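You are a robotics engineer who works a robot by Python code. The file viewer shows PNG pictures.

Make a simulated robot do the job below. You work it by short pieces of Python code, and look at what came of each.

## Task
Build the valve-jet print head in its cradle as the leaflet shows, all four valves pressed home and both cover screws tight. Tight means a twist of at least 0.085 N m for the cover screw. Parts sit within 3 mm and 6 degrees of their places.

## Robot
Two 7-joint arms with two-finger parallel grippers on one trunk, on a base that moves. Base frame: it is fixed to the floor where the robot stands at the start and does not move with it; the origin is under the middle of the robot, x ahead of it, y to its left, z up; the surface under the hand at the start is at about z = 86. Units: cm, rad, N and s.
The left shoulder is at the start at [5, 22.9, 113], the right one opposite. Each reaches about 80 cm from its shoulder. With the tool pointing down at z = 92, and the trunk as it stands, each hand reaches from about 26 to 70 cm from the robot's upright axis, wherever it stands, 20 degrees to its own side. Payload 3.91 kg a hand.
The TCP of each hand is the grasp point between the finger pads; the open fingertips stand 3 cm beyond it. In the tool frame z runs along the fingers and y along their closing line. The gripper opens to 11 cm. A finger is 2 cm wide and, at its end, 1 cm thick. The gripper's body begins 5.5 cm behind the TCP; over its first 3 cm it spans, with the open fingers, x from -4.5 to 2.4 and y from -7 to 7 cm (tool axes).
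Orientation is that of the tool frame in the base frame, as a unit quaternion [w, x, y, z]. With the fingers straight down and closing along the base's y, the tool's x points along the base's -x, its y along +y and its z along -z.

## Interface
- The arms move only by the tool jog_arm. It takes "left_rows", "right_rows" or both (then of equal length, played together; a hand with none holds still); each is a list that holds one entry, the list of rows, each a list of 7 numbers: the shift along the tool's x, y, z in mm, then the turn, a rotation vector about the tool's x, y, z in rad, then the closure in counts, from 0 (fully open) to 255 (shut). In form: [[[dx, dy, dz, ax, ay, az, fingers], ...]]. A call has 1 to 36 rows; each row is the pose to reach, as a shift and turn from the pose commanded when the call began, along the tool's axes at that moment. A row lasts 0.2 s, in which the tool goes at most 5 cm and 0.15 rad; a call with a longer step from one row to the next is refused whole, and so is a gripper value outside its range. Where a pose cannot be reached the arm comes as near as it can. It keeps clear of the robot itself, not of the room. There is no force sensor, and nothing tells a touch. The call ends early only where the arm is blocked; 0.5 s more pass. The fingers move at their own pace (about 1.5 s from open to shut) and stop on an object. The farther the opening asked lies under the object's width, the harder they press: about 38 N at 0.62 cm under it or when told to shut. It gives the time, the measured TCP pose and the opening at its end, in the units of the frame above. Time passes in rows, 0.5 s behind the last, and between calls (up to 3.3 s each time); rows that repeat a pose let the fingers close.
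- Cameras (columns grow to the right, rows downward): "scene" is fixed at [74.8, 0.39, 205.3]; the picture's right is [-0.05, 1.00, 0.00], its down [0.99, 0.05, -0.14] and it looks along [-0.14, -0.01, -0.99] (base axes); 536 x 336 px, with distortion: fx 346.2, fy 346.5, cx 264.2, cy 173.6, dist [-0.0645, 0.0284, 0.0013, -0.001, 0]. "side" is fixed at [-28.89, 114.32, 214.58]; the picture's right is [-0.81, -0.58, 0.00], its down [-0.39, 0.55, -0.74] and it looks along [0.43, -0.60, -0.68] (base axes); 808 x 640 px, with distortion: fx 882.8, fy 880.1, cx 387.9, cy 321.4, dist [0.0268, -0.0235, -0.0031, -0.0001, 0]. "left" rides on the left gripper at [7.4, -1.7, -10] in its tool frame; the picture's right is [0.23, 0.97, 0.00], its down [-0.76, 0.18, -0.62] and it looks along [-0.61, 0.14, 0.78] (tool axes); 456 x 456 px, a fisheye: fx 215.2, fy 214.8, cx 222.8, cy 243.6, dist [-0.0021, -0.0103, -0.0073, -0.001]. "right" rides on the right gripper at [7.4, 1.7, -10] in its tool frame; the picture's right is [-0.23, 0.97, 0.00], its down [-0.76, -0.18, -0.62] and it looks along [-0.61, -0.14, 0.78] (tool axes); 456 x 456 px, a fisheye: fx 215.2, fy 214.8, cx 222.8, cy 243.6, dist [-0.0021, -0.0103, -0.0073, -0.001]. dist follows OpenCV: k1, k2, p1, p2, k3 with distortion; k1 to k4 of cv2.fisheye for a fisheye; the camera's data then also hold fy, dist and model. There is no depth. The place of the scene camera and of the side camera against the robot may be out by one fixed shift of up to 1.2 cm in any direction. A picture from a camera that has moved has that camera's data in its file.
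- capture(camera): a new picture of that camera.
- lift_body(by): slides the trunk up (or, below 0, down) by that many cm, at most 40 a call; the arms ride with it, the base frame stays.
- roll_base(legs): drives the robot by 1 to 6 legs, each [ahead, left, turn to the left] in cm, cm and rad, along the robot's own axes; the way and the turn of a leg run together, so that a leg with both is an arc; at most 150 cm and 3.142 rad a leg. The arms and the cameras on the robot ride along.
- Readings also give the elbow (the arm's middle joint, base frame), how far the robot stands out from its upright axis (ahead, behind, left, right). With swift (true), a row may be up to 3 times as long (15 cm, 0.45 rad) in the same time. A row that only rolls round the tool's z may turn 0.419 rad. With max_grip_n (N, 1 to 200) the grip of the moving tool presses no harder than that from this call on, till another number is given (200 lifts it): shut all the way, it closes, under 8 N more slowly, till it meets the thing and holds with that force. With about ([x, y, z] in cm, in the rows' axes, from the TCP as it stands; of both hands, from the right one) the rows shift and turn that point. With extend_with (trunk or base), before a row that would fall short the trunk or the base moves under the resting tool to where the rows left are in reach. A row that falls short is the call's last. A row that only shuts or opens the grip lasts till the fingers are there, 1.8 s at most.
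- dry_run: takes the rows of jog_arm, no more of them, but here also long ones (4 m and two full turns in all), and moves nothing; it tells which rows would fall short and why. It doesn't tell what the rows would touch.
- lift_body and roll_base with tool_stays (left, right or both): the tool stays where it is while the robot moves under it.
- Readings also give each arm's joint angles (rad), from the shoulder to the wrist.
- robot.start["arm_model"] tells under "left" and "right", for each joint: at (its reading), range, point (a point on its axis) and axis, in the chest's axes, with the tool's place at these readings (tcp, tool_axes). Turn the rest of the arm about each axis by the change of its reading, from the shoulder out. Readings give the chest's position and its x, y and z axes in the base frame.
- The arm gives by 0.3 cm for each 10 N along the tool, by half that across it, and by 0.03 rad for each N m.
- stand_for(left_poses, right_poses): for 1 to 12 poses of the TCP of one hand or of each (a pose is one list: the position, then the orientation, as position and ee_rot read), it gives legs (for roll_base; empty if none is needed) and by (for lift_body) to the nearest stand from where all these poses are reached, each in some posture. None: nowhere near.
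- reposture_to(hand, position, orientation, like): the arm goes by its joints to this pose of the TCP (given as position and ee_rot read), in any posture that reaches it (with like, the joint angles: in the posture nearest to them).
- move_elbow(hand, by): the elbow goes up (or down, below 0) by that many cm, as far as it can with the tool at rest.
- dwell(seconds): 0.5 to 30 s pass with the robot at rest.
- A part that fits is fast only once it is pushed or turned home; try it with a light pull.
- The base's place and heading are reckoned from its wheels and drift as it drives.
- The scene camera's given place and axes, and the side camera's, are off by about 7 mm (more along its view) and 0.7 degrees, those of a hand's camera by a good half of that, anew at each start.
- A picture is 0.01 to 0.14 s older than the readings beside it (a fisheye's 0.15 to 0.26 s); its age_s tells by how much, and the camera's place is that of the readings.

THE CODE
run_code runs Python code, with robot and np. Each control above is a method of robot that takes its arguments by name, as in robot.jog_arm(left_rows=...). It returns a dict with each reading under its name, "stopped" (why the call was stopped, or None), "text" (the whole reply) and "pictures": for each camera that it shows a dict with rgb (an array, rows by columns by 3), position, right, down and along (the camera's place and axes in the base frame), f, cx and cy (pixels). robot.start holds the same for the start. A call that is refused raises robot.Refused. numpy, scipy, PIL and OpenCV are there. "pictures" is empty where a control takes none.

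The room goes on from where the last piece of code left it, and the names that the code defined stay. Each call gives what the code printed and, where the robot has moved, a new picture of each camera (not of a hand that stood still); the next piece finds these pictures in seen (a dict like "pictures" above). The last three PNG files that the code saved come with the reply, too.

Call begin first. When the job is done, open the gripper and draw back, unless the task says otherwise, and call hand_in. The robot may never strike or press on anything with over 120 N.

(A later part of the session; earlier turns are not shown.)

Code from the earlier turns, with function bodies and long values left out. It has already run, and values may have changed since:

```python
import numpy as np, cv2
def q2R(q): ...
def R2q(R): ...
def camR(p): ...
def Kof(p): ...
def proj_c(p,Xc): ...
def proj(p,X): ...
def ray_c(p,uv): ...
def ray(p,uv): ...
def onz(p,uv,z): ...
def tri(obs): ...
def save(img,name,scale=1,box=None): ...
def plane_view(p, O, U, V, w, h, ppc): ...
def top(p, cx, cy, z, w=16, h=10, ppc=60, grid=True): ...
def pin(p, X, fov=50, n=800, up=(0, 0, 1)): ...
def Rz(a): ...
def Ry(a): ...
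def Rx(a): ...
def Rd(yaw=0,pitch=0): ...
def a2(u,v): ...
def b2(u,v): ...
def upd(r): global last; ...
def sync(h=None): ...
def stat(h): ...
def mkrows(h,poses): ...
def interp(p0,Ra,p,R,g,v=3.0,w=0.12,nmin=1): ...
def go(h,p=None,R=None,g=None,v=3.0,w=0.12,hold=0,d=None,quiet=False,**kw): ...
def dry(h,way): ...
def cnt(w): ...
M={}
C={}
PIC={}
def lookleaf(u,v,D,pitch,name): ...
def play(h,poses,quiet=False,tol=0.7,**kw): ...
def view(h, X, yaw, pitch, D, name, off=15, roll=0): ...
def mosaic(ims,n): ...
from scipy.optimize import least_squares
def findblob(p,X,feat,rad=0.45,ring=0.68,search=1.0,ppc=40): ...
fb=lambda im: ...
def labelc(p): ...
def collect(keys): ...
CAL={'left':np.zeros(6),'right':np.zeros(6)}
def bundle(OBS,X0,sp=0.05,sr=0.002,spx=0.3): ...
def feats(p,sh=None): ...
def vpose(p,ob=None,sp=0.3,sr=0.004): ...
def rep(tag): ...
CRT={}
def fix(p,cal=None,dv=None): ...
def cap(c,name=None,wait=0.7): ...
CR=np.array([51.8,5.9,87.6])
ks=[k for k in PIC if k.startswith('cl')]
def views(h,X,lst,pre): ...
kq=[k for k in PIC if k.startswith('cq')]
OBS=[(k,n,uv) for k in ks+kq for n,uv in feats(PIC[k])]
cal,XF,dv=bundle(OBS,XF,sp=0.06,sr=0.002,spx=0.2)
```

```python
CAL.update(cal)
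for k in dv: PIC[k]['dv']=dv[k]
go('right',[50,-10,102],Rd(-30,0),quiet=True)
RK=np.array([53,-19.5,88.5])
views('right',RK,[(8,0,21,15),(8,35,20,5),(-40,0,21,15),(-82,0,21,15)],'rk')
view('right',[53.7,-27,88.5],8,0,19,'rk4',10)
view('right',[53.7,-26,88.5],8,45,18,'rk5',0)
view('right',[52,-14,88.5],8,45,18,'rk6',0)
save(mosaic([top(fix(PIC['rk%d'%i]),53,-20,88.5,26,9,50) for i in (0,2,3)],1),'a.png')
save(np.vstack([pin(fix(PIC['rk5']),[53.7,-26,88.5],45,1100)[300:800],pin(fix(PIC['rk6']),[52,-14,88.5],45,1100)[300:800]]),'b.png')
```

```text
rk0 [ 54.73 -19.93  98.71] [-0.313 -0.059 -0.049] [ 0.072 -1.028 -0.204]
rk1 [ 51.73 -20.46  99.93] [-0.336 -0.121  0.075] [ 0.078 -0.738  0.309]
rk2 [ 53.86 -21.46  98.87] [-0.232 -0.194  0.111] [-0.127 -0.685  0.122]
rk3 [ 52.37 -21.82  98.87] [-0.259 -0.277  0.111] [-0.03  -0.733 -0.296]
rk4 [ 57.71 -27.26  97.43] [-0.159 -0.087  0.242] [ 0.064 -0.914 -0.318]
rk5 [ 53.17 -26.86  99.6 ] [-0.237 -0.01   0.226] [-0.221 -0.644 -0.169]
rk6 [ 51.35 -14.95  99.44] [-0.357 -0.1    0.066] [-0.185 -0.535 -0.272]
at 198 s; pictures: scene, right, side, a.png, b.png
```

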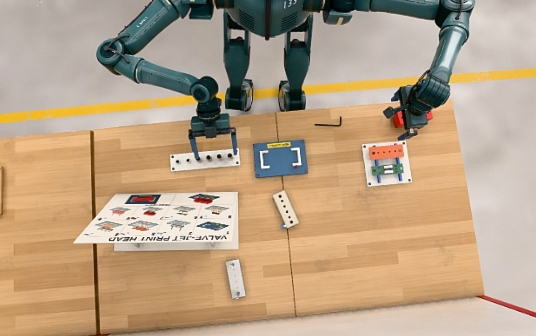

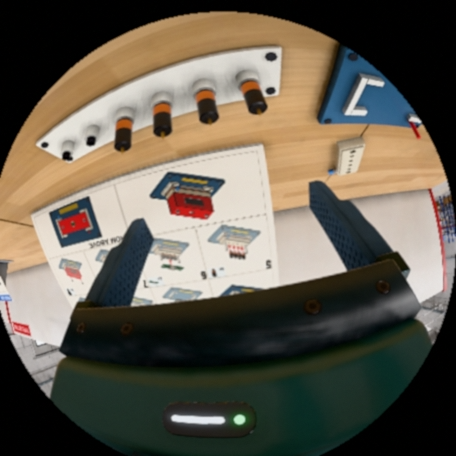

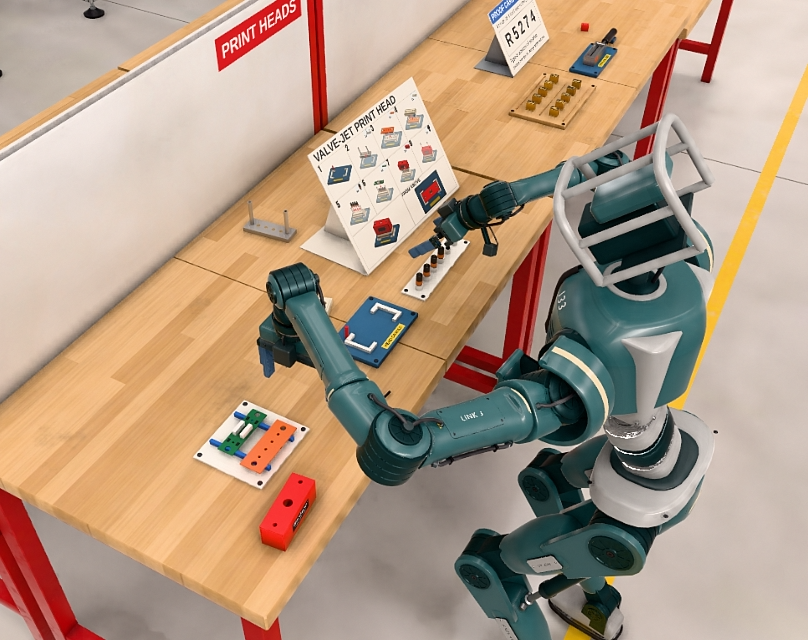

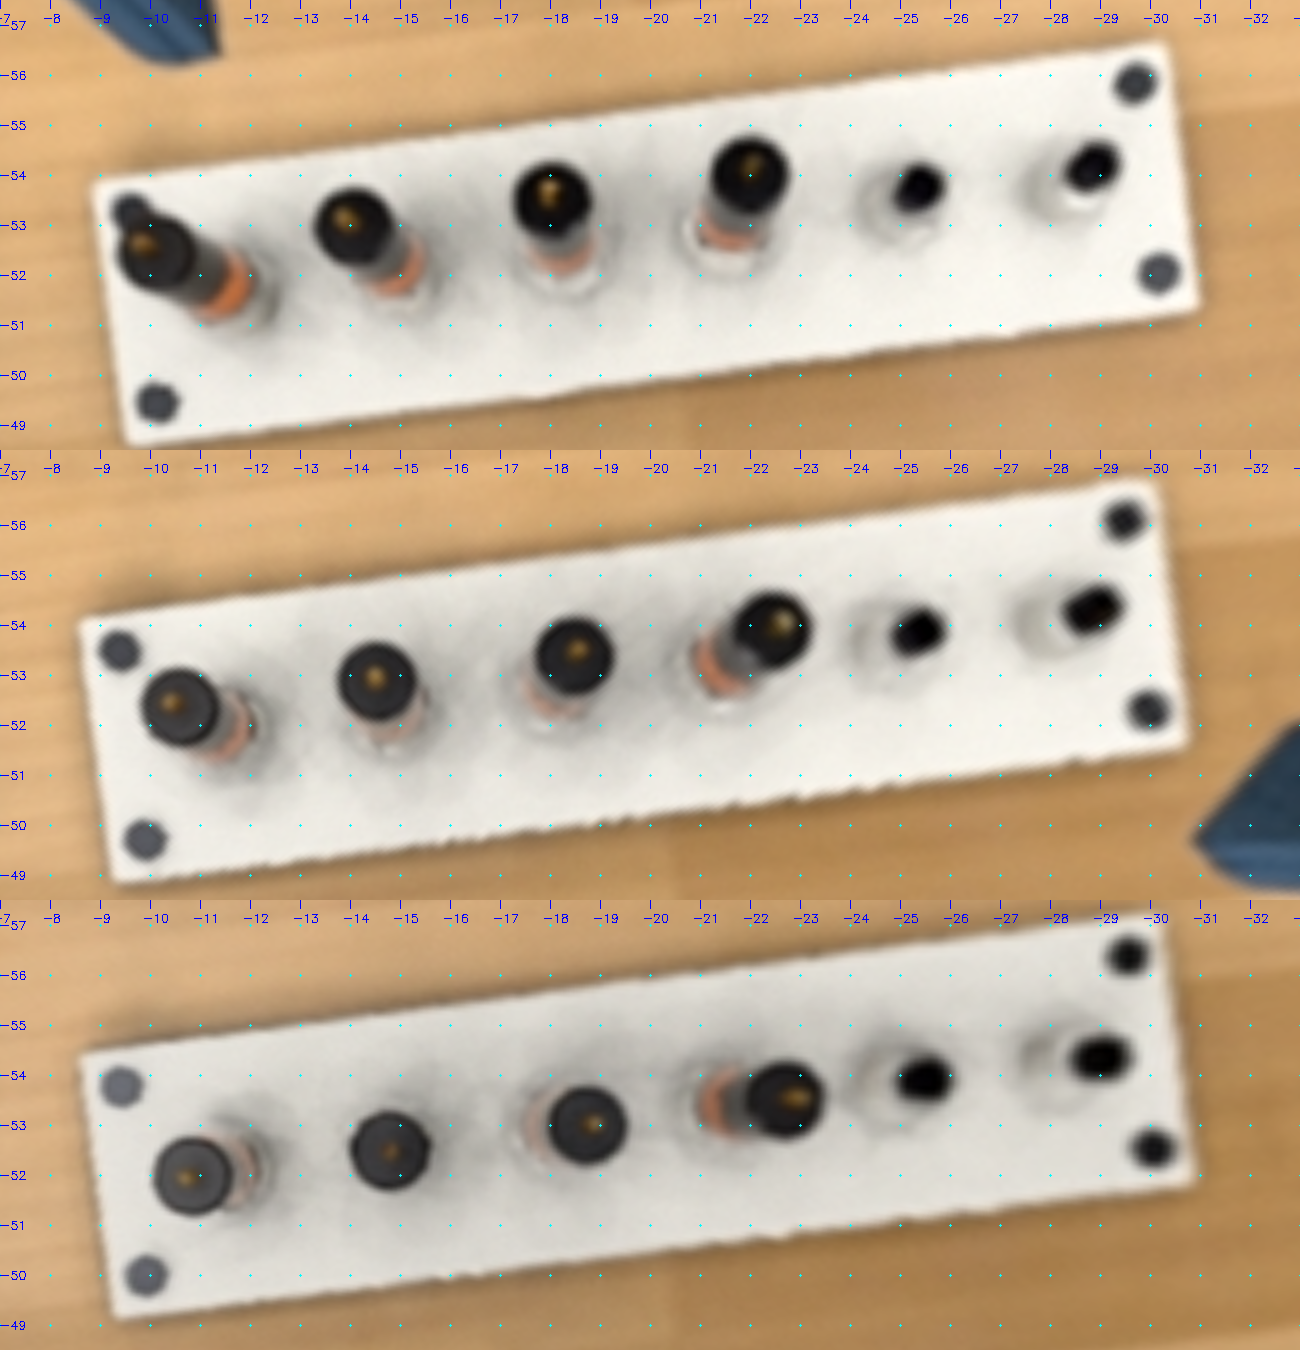

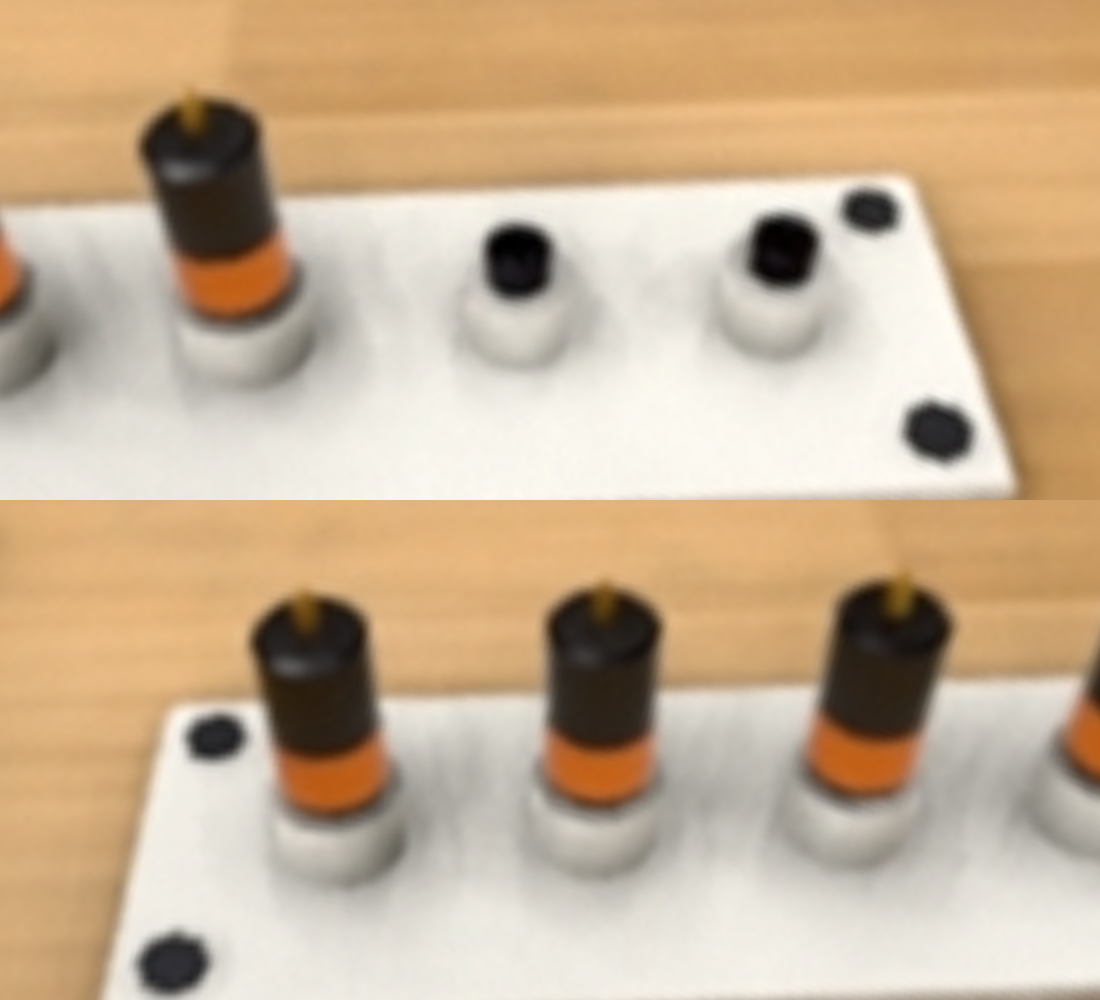

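```python
dark=lambda im:-im.mean(2)
def guess(k,X,zplane,ztrue):
    q=fix(PIC[k]); return onz(q,proj(q,[X[0],X[1],zplane]),ztrue)[0]
XN={}
XN['r0']=guess('rk3',(53.78,-9.42),88.5,86.5);XN['r1']=guess('rk3',(56.38,-29.55),88.5,86.5);XN['r2']=guess('rk3',(52.52,-30.05),88.5,86.5);XN['r3']=guess('rk3',(50.0,-9.92),88.5,86.5)
XN['s0']=np.array([57.6,51.4,86.5]);XN['s1']=np.array([59.3,37.4,86.5]);XN['s2']=np.array([46.2,35.7,86.5]);XN['s3']=np.array([44.5,49.7,86.5])
print(XN)
save(mosaic([top(fix(PIC['st%d'%i]),52,43,86.5,20,20,23,True) for i in range(6)],3),'a.png')
save(mosaic([top(fix(PIC['rk%d'%i]),53,-20,86.5,26,9,26,True) for i in range(7)],2),'b.png')
```

```text
{'r0': array([53.883, -8.882, 86.5  ]), 'r1': array([ 56.748, -31.066,  86.5  ]), 'r2': array([ 52.494, -31.618,  86.5  ]), 'r3': array([49.717, -9.433, 86.5  ]), 's0': array([57.6, 51.4, 86.5]), 's1': array([59.3, 37.4, 86.5]), 's2': array([46.2, 35.7, 86.5]), 's3': array([44.5, 49.7, 86.5])}
at 198 s; pictures: a.png, b.png
```

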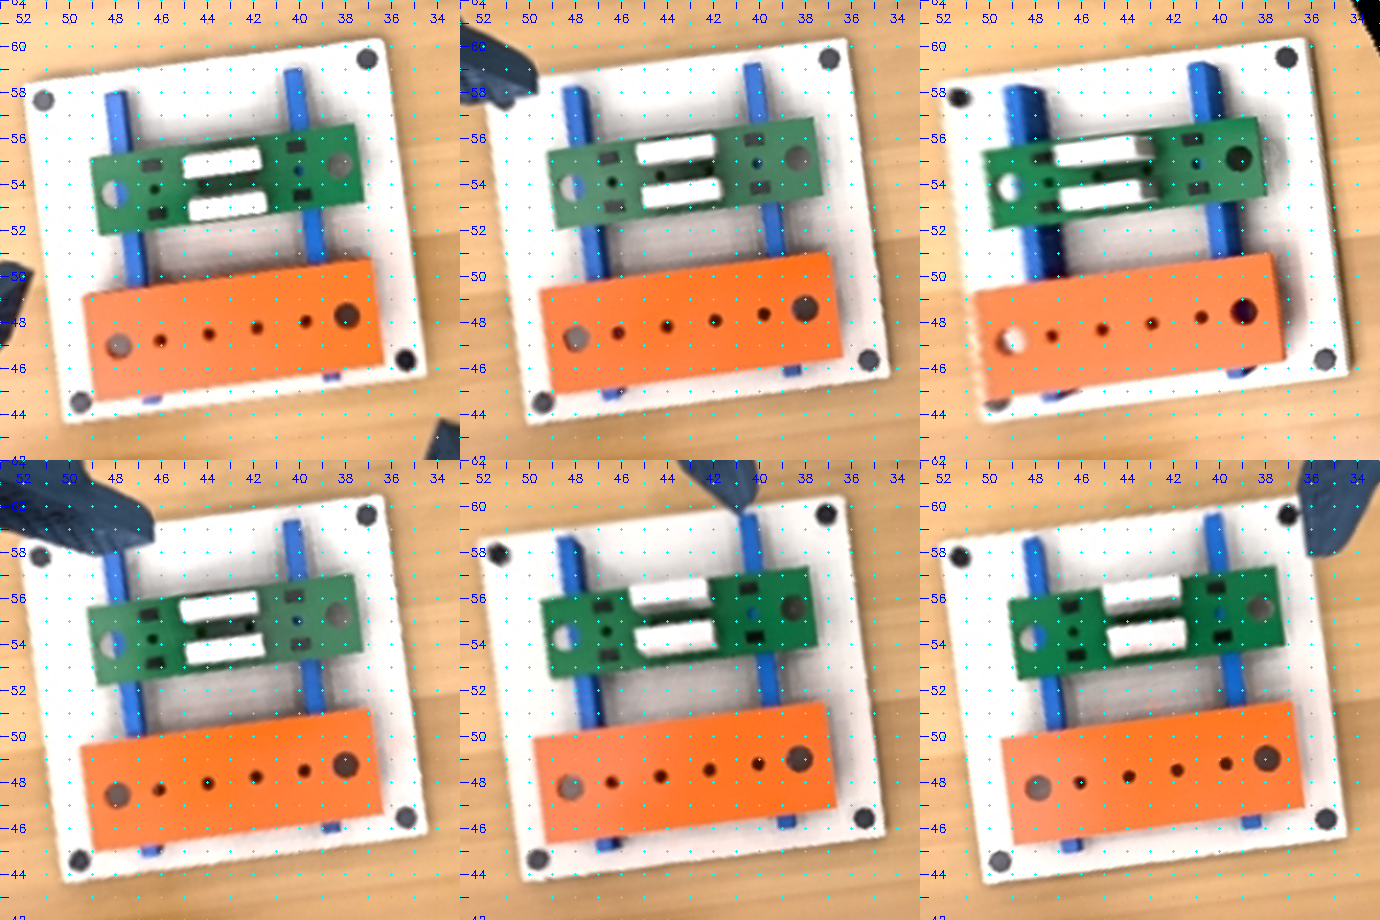

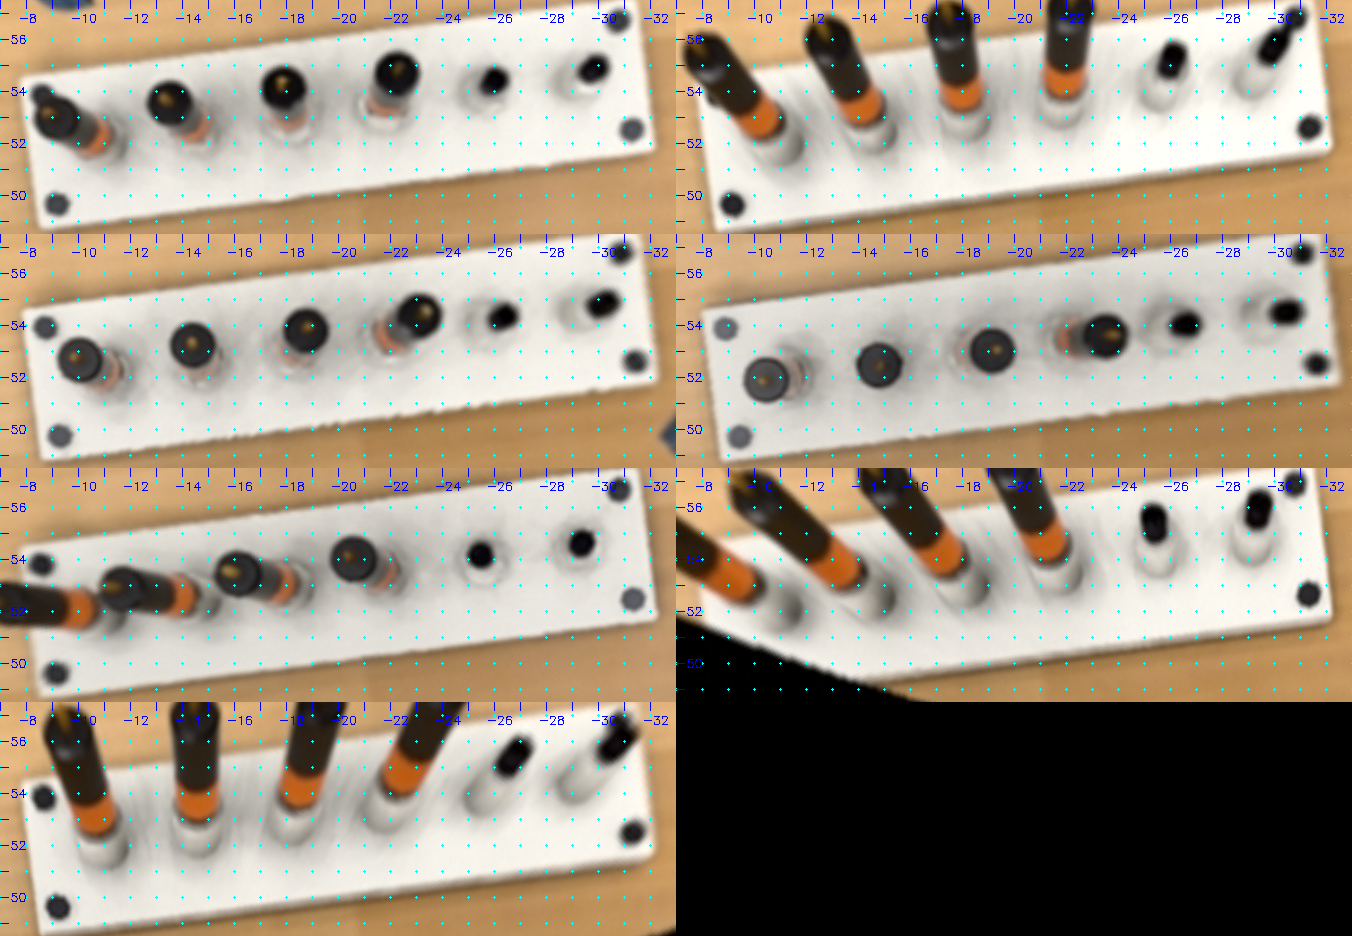

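```python
XN.update(s0=np.array([57.7,51.3,86.5]),s1=np.array([59.5,37.1,86.5]),s2=np.array([46.4,35.4,86.5]),s3=np.array([44.55,49.55,86.5]),
 r0=np.array([53.85,-8.65,86.5]),r1=np.array([56.8,-30.8,86.5]),r2=np.array([52.55,-31.3,86.5]),r3=np.array([49.65,-9.2,86.5]))
use={'st0':'0123','st1':'123','st2':'012','st3':'123','st4':'0123','st5':'0123','rk0':'123','rk1':'23','rk2':'0123','rk3':'0123','rk4':'0123','rk5':'12','rk6':'023'}
O2=[]
for k,s_ in use.items():
    for c in s_:
        n=k[0]+c; uv,sc_,Y=findblob(fix(PIC[k]),XN[n],dark,rad=0.45,ring=0.68,search=0.4); O2.append((k,n,uv))
# gasket / board holes
notor=lambda im:-np.clip(im[...,0]-im[...,2],0,255)
notgr=lambda im:-np.clip(im[...,1]-np.maximum(im[...,0],im[...,2]),0,255)
for n,X,f,rad in [('g0',[47.75,47.45,88.0],notor,.52),('g1',[49.0,38.2,88.0],notor,.52),('d0',[53.9,47.6,88.0],notgr,.52),('d1',[55.1,38.5,88.0],notgr,.52)]:
    XN[n]=np.array(X,float)
    for i in range(7):
        k='st%d'%i; uv,sc_,Y=findblob(fix(PIC[k]),X,f,rad=rad,ring=0.8,search=0.8); O2.append((k,n,uv)); 
notred=lambda im:-im[...,0]
for n,X,rad in [('c0',[34.45,56.7,90.6],.37),('c1',[36.7,47.4,90.6],.37),('c2',[35.55,52.05,90.6],.8)]:
    XN[n]=np.array(X,float)
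    for i in range(4):
        k='cv%d'%i; uv,sc_,Y=findblob(fix(PIC[k]),X,notred,rad=rad,ring=rad+.3,search=0.6); O2.append((k,n,uv))
for k,s_ in {'cv0':'3','cv1':'3','cv2':'3','cv3':'23'}.items():
    for c in s_:
        n='s'+c; uv,sc_,Y=findblob(fix(PIC[k]),XN[n],dark,rad=0.45,ring=0.68,search=0.5); O2.append((k,n,uv))
cal,XF,dv=bundle(OBS+O2,{**XF,**XN},sp=0.06,sr=0.002,spx=0.2)
```

```text
px rms 0.07954286034957632
left [ 0.267  0.141 -0.149] [-0.125 -0.047  0.226] sd [0.037 0.034 0.06 ] [0.069 0.093 0.08 ]
right [-0.408 -0.238  0.791] [-0.415  0.009  0.494] sd [0.043 0.04  0.06 ] [0.095 0.102 0.093]
b0 [55.818 14.654 87.225] [0.028 0.035 0.056]
b1 [57.903 -1.383 87.22 ] [0.03  0.03  0.056]
b2 [47.812 -2.698 87.208] [0.025 0.031 0.054]
b3 [45.736 13.361 87.211] [0.027 0.033 0.054]
c0 [34.425 56.59  90.808] [0.039 0.042 0.067]
c1 [36.671 47.402 90.809] [0.032 0.03  0.065]
c2 [35.548 51.991 90.794] [0.035 0.034 0.065]
d0 [53.877 47.56  87.671] [0.033 0.035 0.068]
d1 [55.05  38.4   87.691] [0.037 0.034 0.066]
g0 [47.68  47.429 87.723] [0.027 0.032 0.066]
g1 [48.897 38.11  87.725] [0.03  0.031 0.064]
lab [47.145  5.381 87.224] [0.021 0.019 0.054]
r0 [53.79  -8.768 86.595] [0.052 0.068 0.091]
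r1 [ 56.668 -30.781  86.63 ] [0.056 0.058 0.089]
r2 [ 52.493 -31.309  86.646] [0.047 0.06  0.085]
r3 [49.633 -9.301 86.555] [0.045 0.066 0.088]
s0 [57.689 51.103 86.67 ] [0.044 0.053 0.08 ]
s1 [59.504 37.064 86.61 ] [0.049 0.04  0.072]
s2 [46.425 35.361 86.561] [0.033 0.036 0.069]
s3 [44.587 49.471 86.568] [0.027 0.028 0.065]
cl0 [-0.035  0.015  0.079] [-0.048 -0.023  0.053]
cl1 [ 0.041 -0.106 -0.078] [-0.075 -0.032  0.043]
cl10 [0.062 0.041 0.027] [-0.002  0.012 -0.037]
cl11 [-0.007 -0.034  0.013] [-0.046  0.002 -0.114]
cl12 [-0.03  -0.01   0.017] [0.009 0.023 0.01 ]
cl2 [ 0.014  0.018 -0.049] [ 0.019 -0.012  0.019]
cl3 [ 0.002 -0.062 -0.065] [-0.033  0.023  0.009]
cl4 [-0.039  0.036  0.019] [ 0.022  0.019 -0.088]
cl5 [-0.056 -0.093 -0.052] [-0.023  0.028  0.008]
cl6 [-0.031  0.046 -0.016] [ 0.066  0.022 -0.04 ]
cl7 [-0.014  0.004 -0.001] [0.023 0.024 0.022]
cl8 [-0.077  0.007  0.056] [0.013 0.095 0.027]
cl9 [-0.039  0.094  0.006] [0.077 0.051 0.097]
cq0 [ 0.07  -0.046  0.005] [-0.039 -0.041  0.003]
cq1 [-0.036  0.111  0.003] [ 0.052  0.012 -0.011]
cq10 [ 0.049 -0.091  0.059] [-0.019 -0.054  0.067]
cq2 [0.005 0.045 0.016] [ 0.034 -0.005 -0.03 ]
cq3 [ 0.047 -0.041  0.036] [ 0.006 -0.073  0.025]
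cq4 [ 0.001 -0.024  0.029] [-0.03  -0.012 -0.035]
cq5 [-0.     0.06   0.007] [ 0.048 -0.021 -0.008]
cq7 [ 0.03   0.104 -0.012] [ 0.037 -0.023 -0.071]
cq8 [ 0.003  0.015 -0.059] [ 0.016 -0.001  0.028]
cq9 [ 0.045 -0.098 -0.05 ] [-0.092  0.017  0.012]
cv0 [-0.014  0.005  0.003] [0.026 0.018 0.026]
cv1 [ 0.014 -0.044  0.006] [-0.026 -0.012 -0.012]
cv2 [ 0.014  0.048 -0.012] [-0.012 -0.038 -0.019]
cv3 [-0.009 -0.031  0.035] [-0.034  0.012 -0.025]
rk0 [ 0.003 -0.045  0.019] [-0.052 -0.002 -0.003]
rk1 [ 0.022 -0.037 -0.02 ] [-0.005 -0.016 -0.067]
rk2 [-0.055  0.011  0.021] [0.009 0.04  0.002]
rk3 [-0.022  0.117 -0.013] [0.112 0.019 0.032]
rk4 [ 0.042  0.015 -0.032] [-0.032 -0.042  0.004]
rk5 [-0.026 -0.011 -0.027] [-0.003  0.03  -0.006]
rk6 [ 0.035 -0.022  0.054] [-0.069 -0.037  0.043]
st0 [ 0.036 -0.006  0.075] [ 0.02  -0.075  0.007]
st1 [0.054 0.097 0.022] [ 0.039 -0.039 -0.019]
st2 [-0.013 -0.011  0.024] [-0.012 -0.038  0.086]
st3 [-0.053 -0.016 -0.038] [-0.025  0.01  -0.073]
st4 [-0.025 -0.051 -0.051] [-0.045  0.081  0.124]
st5 [ 0.036 -0.022 -0.046] [-0.004  0.044 -0.076]
st6 [-0.04   0.051 -0.013] [ 0.061  0.012 -0.009]
at 198 s; pictures: none, as the robot has not moved
```

```python
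CAL.update(cal)
for k in dv: PIC[k]['dv']=dv[k]
import pickle
def dump(): pickle.dump(dict(PIC=PIC,CAL=CAL,CRT=CRT,XF=XF),open('state.pkl','wb'))
dump()
go('right',[45,-24,108],Rd(0,0),quiet=True)
dry('left',[([32,35,105],Rd(98,-25))])
go('left',[32,38,105],Rd(98,-25),quiet=True)
p=cap('left','self0'); q=fix(p)
im=plane_view(q,[20,0,70],[-1,0,0],[0,0,-1],90,110,10).copy()
for x in range(-20,65,10):
    for z in range(20,125,10):
        u=int(450-(x-20)*10);v=int(550-(z-70)*10); cv2.circle(im,(u,v),2,(0,255,255),-1); cv2.putText(im,'%d,%d'%(x,z),(u+3,v-3),0,0.35,(0,0,255),1)
save(im,'a.png')
```

```text
every row is in reach
at 202 s; pictures: scene, right, left, side, a.png
```

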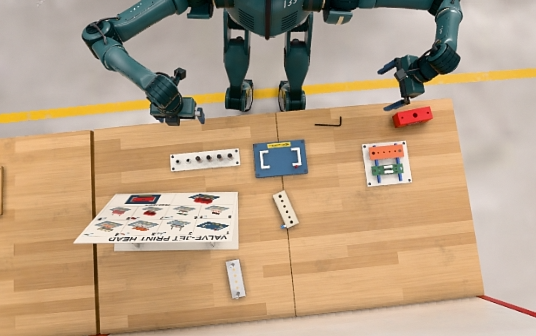

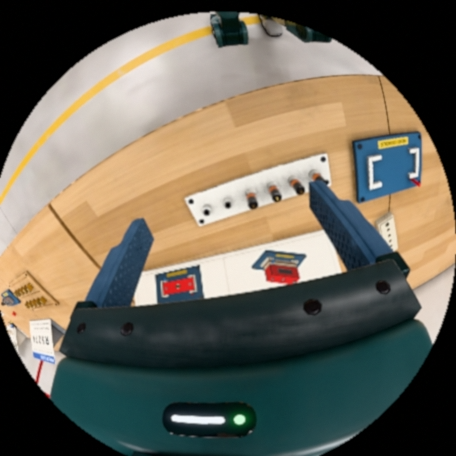

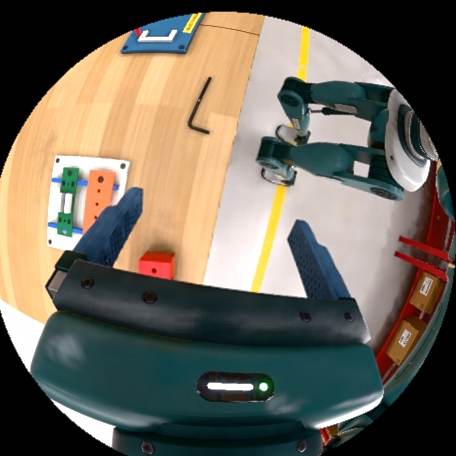

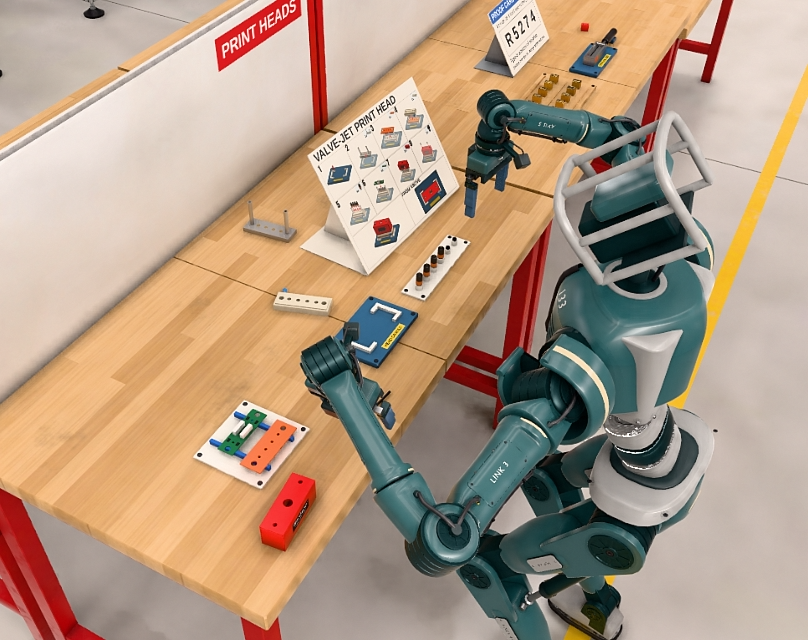

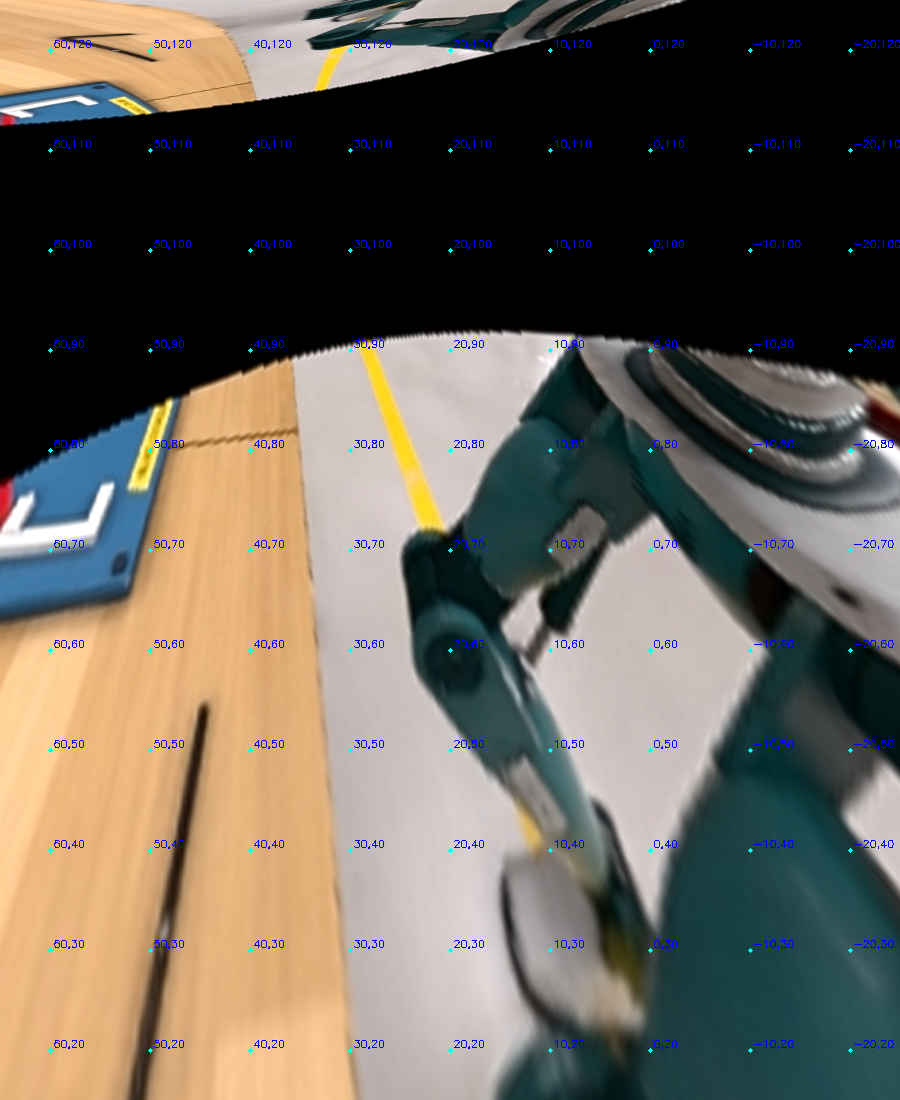

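```python
sd=seen['side']; q=fix(PIC['self0'])
save(sd['rgb'],'a.png',3,(400,300,760,640))
save(q['rgb'],'b.png',5,(230,50,456,250))
print('hip',tri([(sd,(613,546)),(q,(384,189))]))
print('knee',tri([(sd,(475,574)),(q,(267,163))]))
print(last['left_elbow'],last['right_elbow'],last['left_joint angles'])
```

```text
hip (array([-9.379, 16.577, 75.326]), [0.2376327803703791, 0.23763278037037133])
knee (array([16.243, 18.784, 44.712]), [0.16766425458448364, 0.1676642545844833])
[4.56, 54.06, 110.07] [25.93, -45.07, 116.31] [2.374, 1.672, -1.939, 2.007, -1.072, 1.752, -0.944]
at 202 s; pictures: a.png, b.png
```

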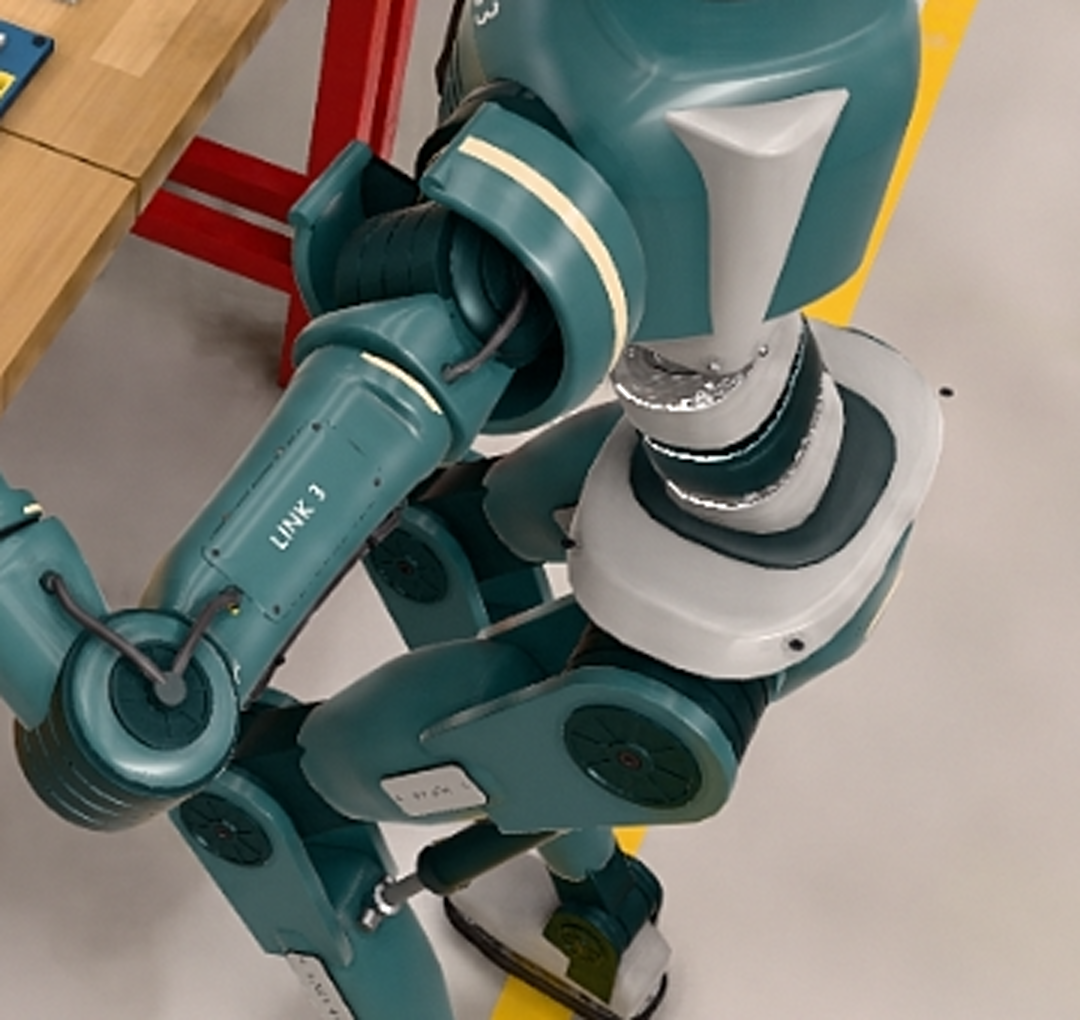

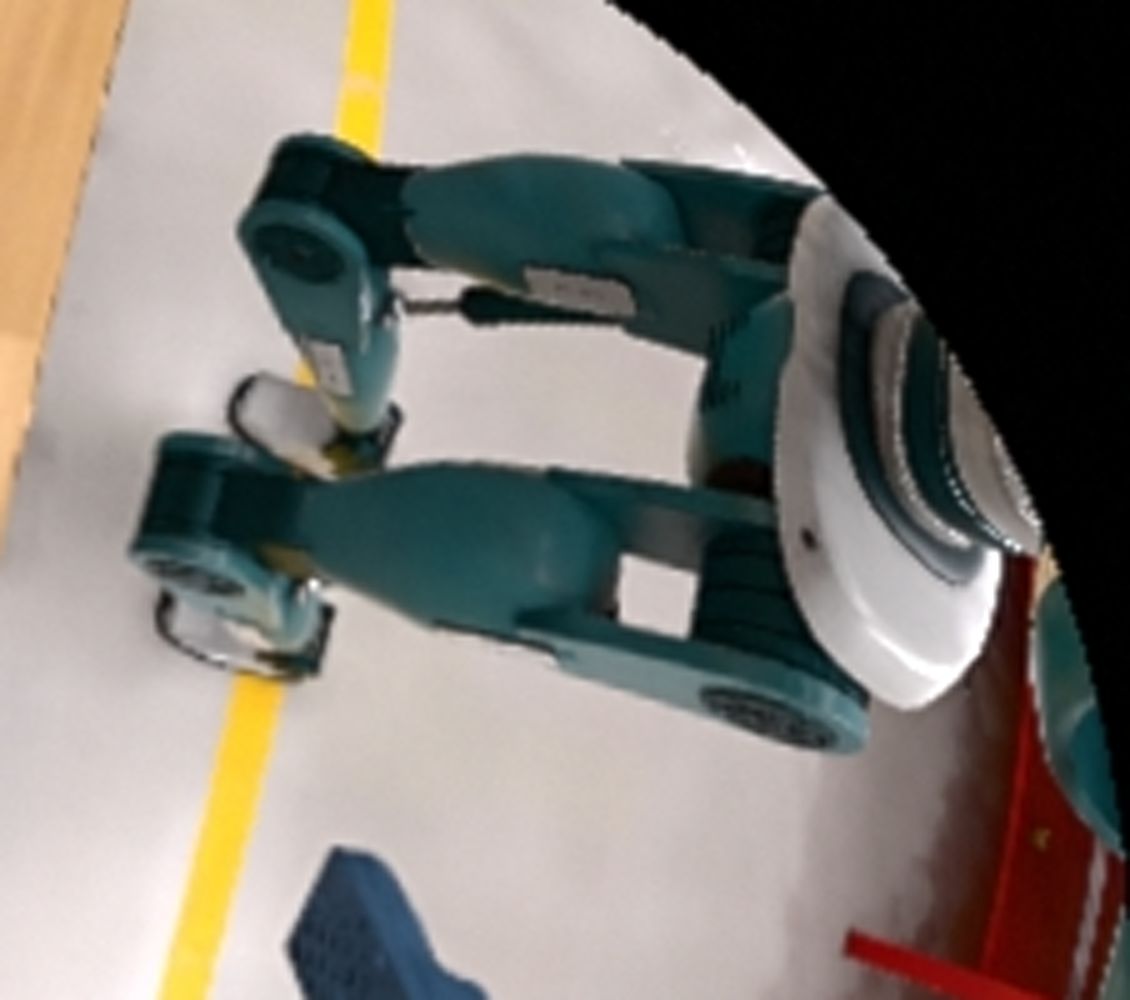

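```python
WA=np.eye(3);Wb=np.zeros(3)   # odometry -> world of the landmarks
def upd(r):
    global last
    last=r
    for h in ('left','right'):
        if h+'_position' in r: M[h]=(WA@np.array(r[h+'_position'],float)+Wb,WA@q2R(r[h+'_ee_rot']))
    return r
go('right',[36,-27,110],Rd(0,0),quiet=True)
go('left',[36,28,108],Rd(98,0),quiet=True)
t0=last['t']
r=upd(robot.roll_base(legs=[[10,0,0],[0,0,-0.35]])); print(r['text'],r['t']-t0)
sync()
```

```text
t: 206.6
left_position: [53.43, 14.16, 108.08]
left_ee_rot: [0.003, -0.632, 0.775, 0.002]
left_finger_gap: 11.01
left_joint angles: [2.393, 1.112, -1.981, 2.053, -1.114, 1.719, -0.529]
left_elbow: [42.34, 41.57, 121.78]
right_position: [34.79, -37.57, 110.04]
right_ee_rot: [0.008, 0.172, 0.985, -0.001]
right_finger_gap: 11.0
right_joint angles: [1.974, 1.108, -1.422, 2.033, -1.176, 1.925, -2.129]
right_elbow: [11.56, -53.16, 117.53]
trunk travel left (down, up): [-33.2, 17.1]
robot x, y, heading: [10.22, 0.08, -0.347]
stands out: [42.9, 29.5, 56.7, 56.2]
chest position: [10.32, 0.04, 111.19]
chest axes: [[0.9417, -0.3366, -0.0002], [0.3366, 0.9417, 0.0001], [0.0001, -0.0002, 1.0]] 2.4000000000000057
at 207 s; pictures: scene, right, left, side
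```

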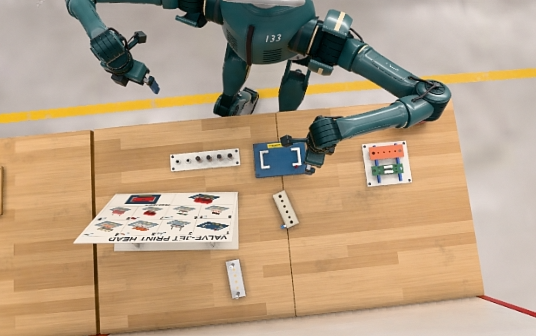

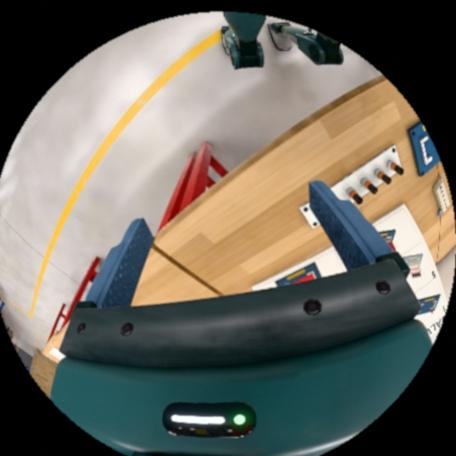

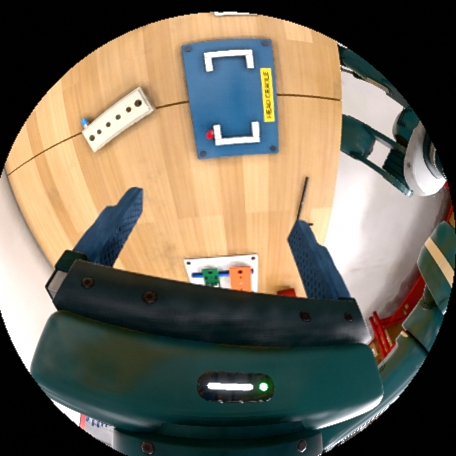

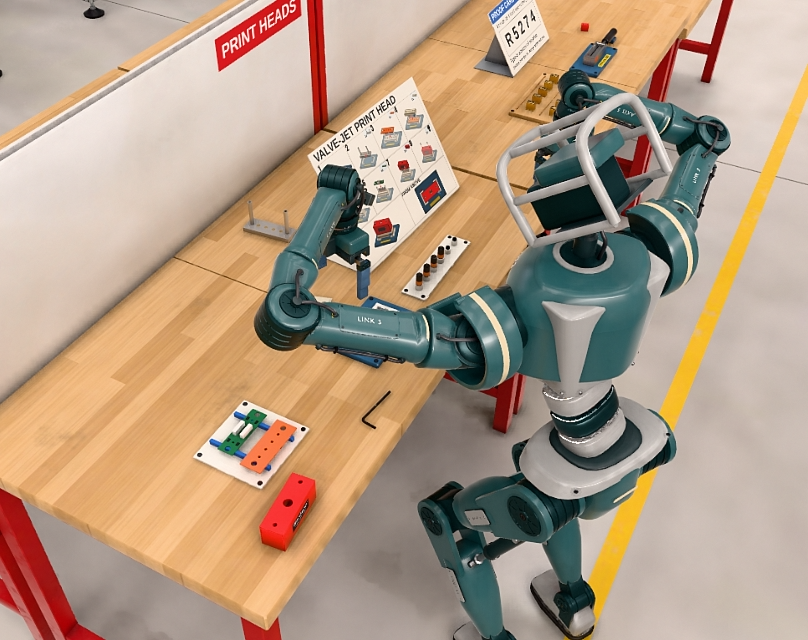

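```python
t0=last['t']
r=upd(robot.roll_base(legs=[[9.4,3.4,0]])); print(r['text'],r['t']-t0)
sync()
```

```text
t: 211.2
left_position: [61.68, 14.34, 108.05]
left_ee_rot: [0.003, -0.633, 0.774, 0.002]
left_finger_gap: 11.01
left_joint angles: [2.393, 1.112, -1.981, 2.053, -1.114, 1.719, -0.529]
left_elbow: [50.63, 41.71, 122.18]
right_position: [43.14, -37.51, 109.99]
right_ee_rot: [0.009, 0.172, 0.985, -0.002]
right_finger_gap: 11.0
right_joint angles: [1.974, 1.108, -1.422, 2.033, -1.176, 1.925, -2.129]
right_elbow: [20.23, -53.42, 117.62]
trunk travel left (down, up): [-33.2, 17.1]
robot x, y, heading: [18.86, -0.31, -0.342]
stands out: [42.9, 29.5, 56.7, 56.2]
chest position: [18.65, -0.03, 111.19]
chest axes: [[0.942, -0.3356, 0.0], [0.3356, 0.942, 0.0], [0.0, 0.0, 1.0]]
stopped in leg 1: the robot was blocked (the scanner: something stands in the base's way); the commanded pose is now the measured one 4.599999999999994
at 211 s; pictures: scene, right, left, side
```

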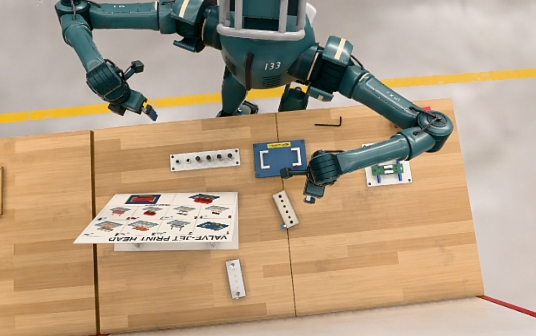

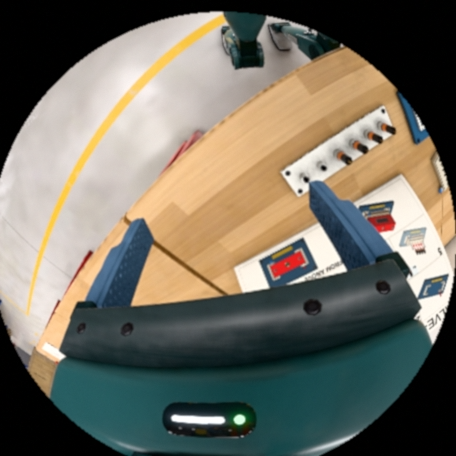

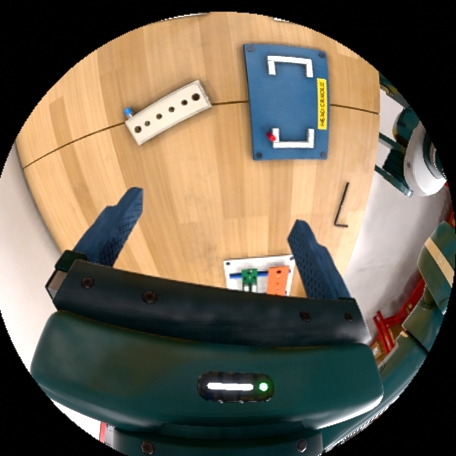

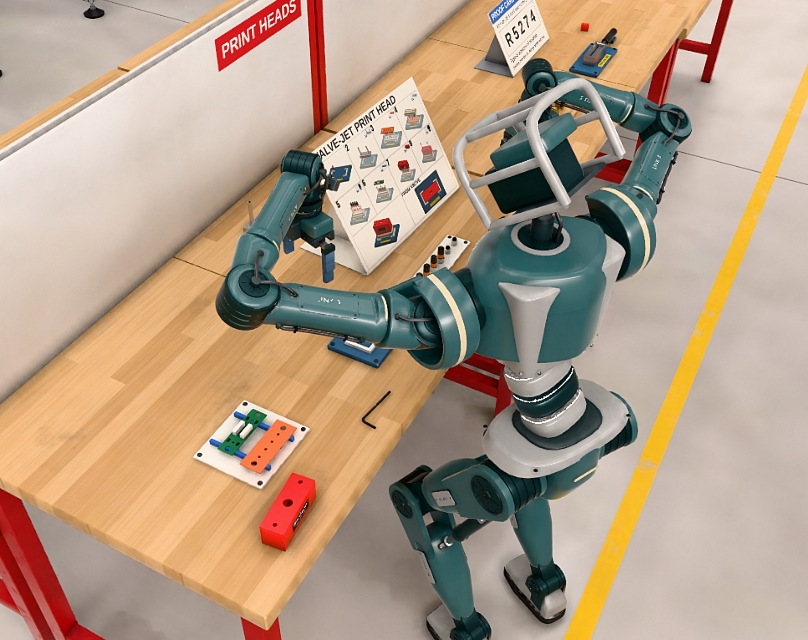

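```python
def register(pics,obs=None):
    # small planar shift of the odometry frame from landmark observations
    global WA,Wb
    obs=[feats(p) for p in pics] if obs is None else obs
    n=len(pics)
    def res(x):
        A=Rz(np.degrees(x[2])); b=np.array([x[0],x[1],0])+CR-A@CR; r=[]
        for i,(p,ob) in enumerate(zip(pics,obs)):
            q=dict(p); q['tp']=A@p['tp']+b; q['tR']=A@p['tR']; d=x[3+6*i:9+6*i]
            r+=[((proj(fix(q,None,d),[XF[k] for k,_ in ob])-np.array([u for _,u in ob]))/0.2).ravel(),d[:3]/0.06,d[3:]/0.002]
        return np.concatenate(r)
    s=least_squares(res,np.zeros(3+6*n),loss='soft_l1',f_scale=2); x=s.x
    A=Rz(np.degrees(x[2])); b=np.array([x[0],x[1],0])+CR-A@CR
    print('shift',x[:2],'deg',np.degrees(x[2]),[len(o) for o in obs],'rms',np.sqrt(np.mean(s.fun**2))); print(x[3:].reshape(-1,6))
    WA=A@WA; Wb=A@Wb+b
    for h in C: C[h]=(A@C[h][0]+b,A@C[h][1]); M[h]=(A@M[h][0]+b,A@M[h][1])
    for i,p in enumerate(pics):
        p['tp']=A@p['tp']+b;p['tR']=A@p['tR'];p['cp']=A@p['cp']+b;p['cR']=A@p['cR'];p['dv']=x[3+6*i:9+6*i]
views('left',CR,[(98,0,22,15),(50,0,22,15),(8,10,22,15)],'reg')
register([PIC['reg%d'%i] for i in range(3)])
go('left',[62,12,102],Rd(30,0),quiet=True)
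views('left',[69.3,8.4,87.7],[(28,0,20,15),(28,30,20,10),(118,0,21,15),(80,-20,21,20)],'mf')
save(mosaic([top(fix(PIC['mf%d'%i]),69.5,8.4,87.8,16,16,42) for i in range(4)],2),'a.png')
```

```text
reg0 [50.9   7.61 98.7 ] [-0.066  0.097 -0.124] [-0.15  -0.173 -0.296]
reg1 [52.32  7.76 98.7 ] [-0.12   0.161 -0.124] [ 0.048 -0.104  0.055]
reg2 [51.66  6.43 98.96] [ 0.203 -0.029  0.009] [ 0.125 -0.349  0.071]
shift [-0.434 -0.003] deg 0.03180246736626348 [5, 5, 5] rms 0.5383932432974557
[[ 0.032 -0.03   0.02  -0.    -0.    -0.001]
 [ 0.064 -0.034  0.033 -0.    -0.001  0.001]
 [-0.128  0.071 -0.05   0.002  0.001  0.   ]]
mf0 [70.974 10.038 97.17 ] [ 0.034 -0.028  0.176] [ 0.083  0.139 -0.09 ]
mf1 [67.835  8.287 98.11 ] [ 0.128 -0.061  0.068] [-0.048 -0.004 -0.052]
mf2 [67.864  9.887 97.95 ] [ 0.065  0.052 -0.009] [ 0.098 -0.059 -0.23 ]
mf3 [69.313 11.997 96.61 ] [ 0.041  0.004 -0.136] [-0.008  0.148  0.124]
at 230 s; pictures: scene, left, side, a.png
```

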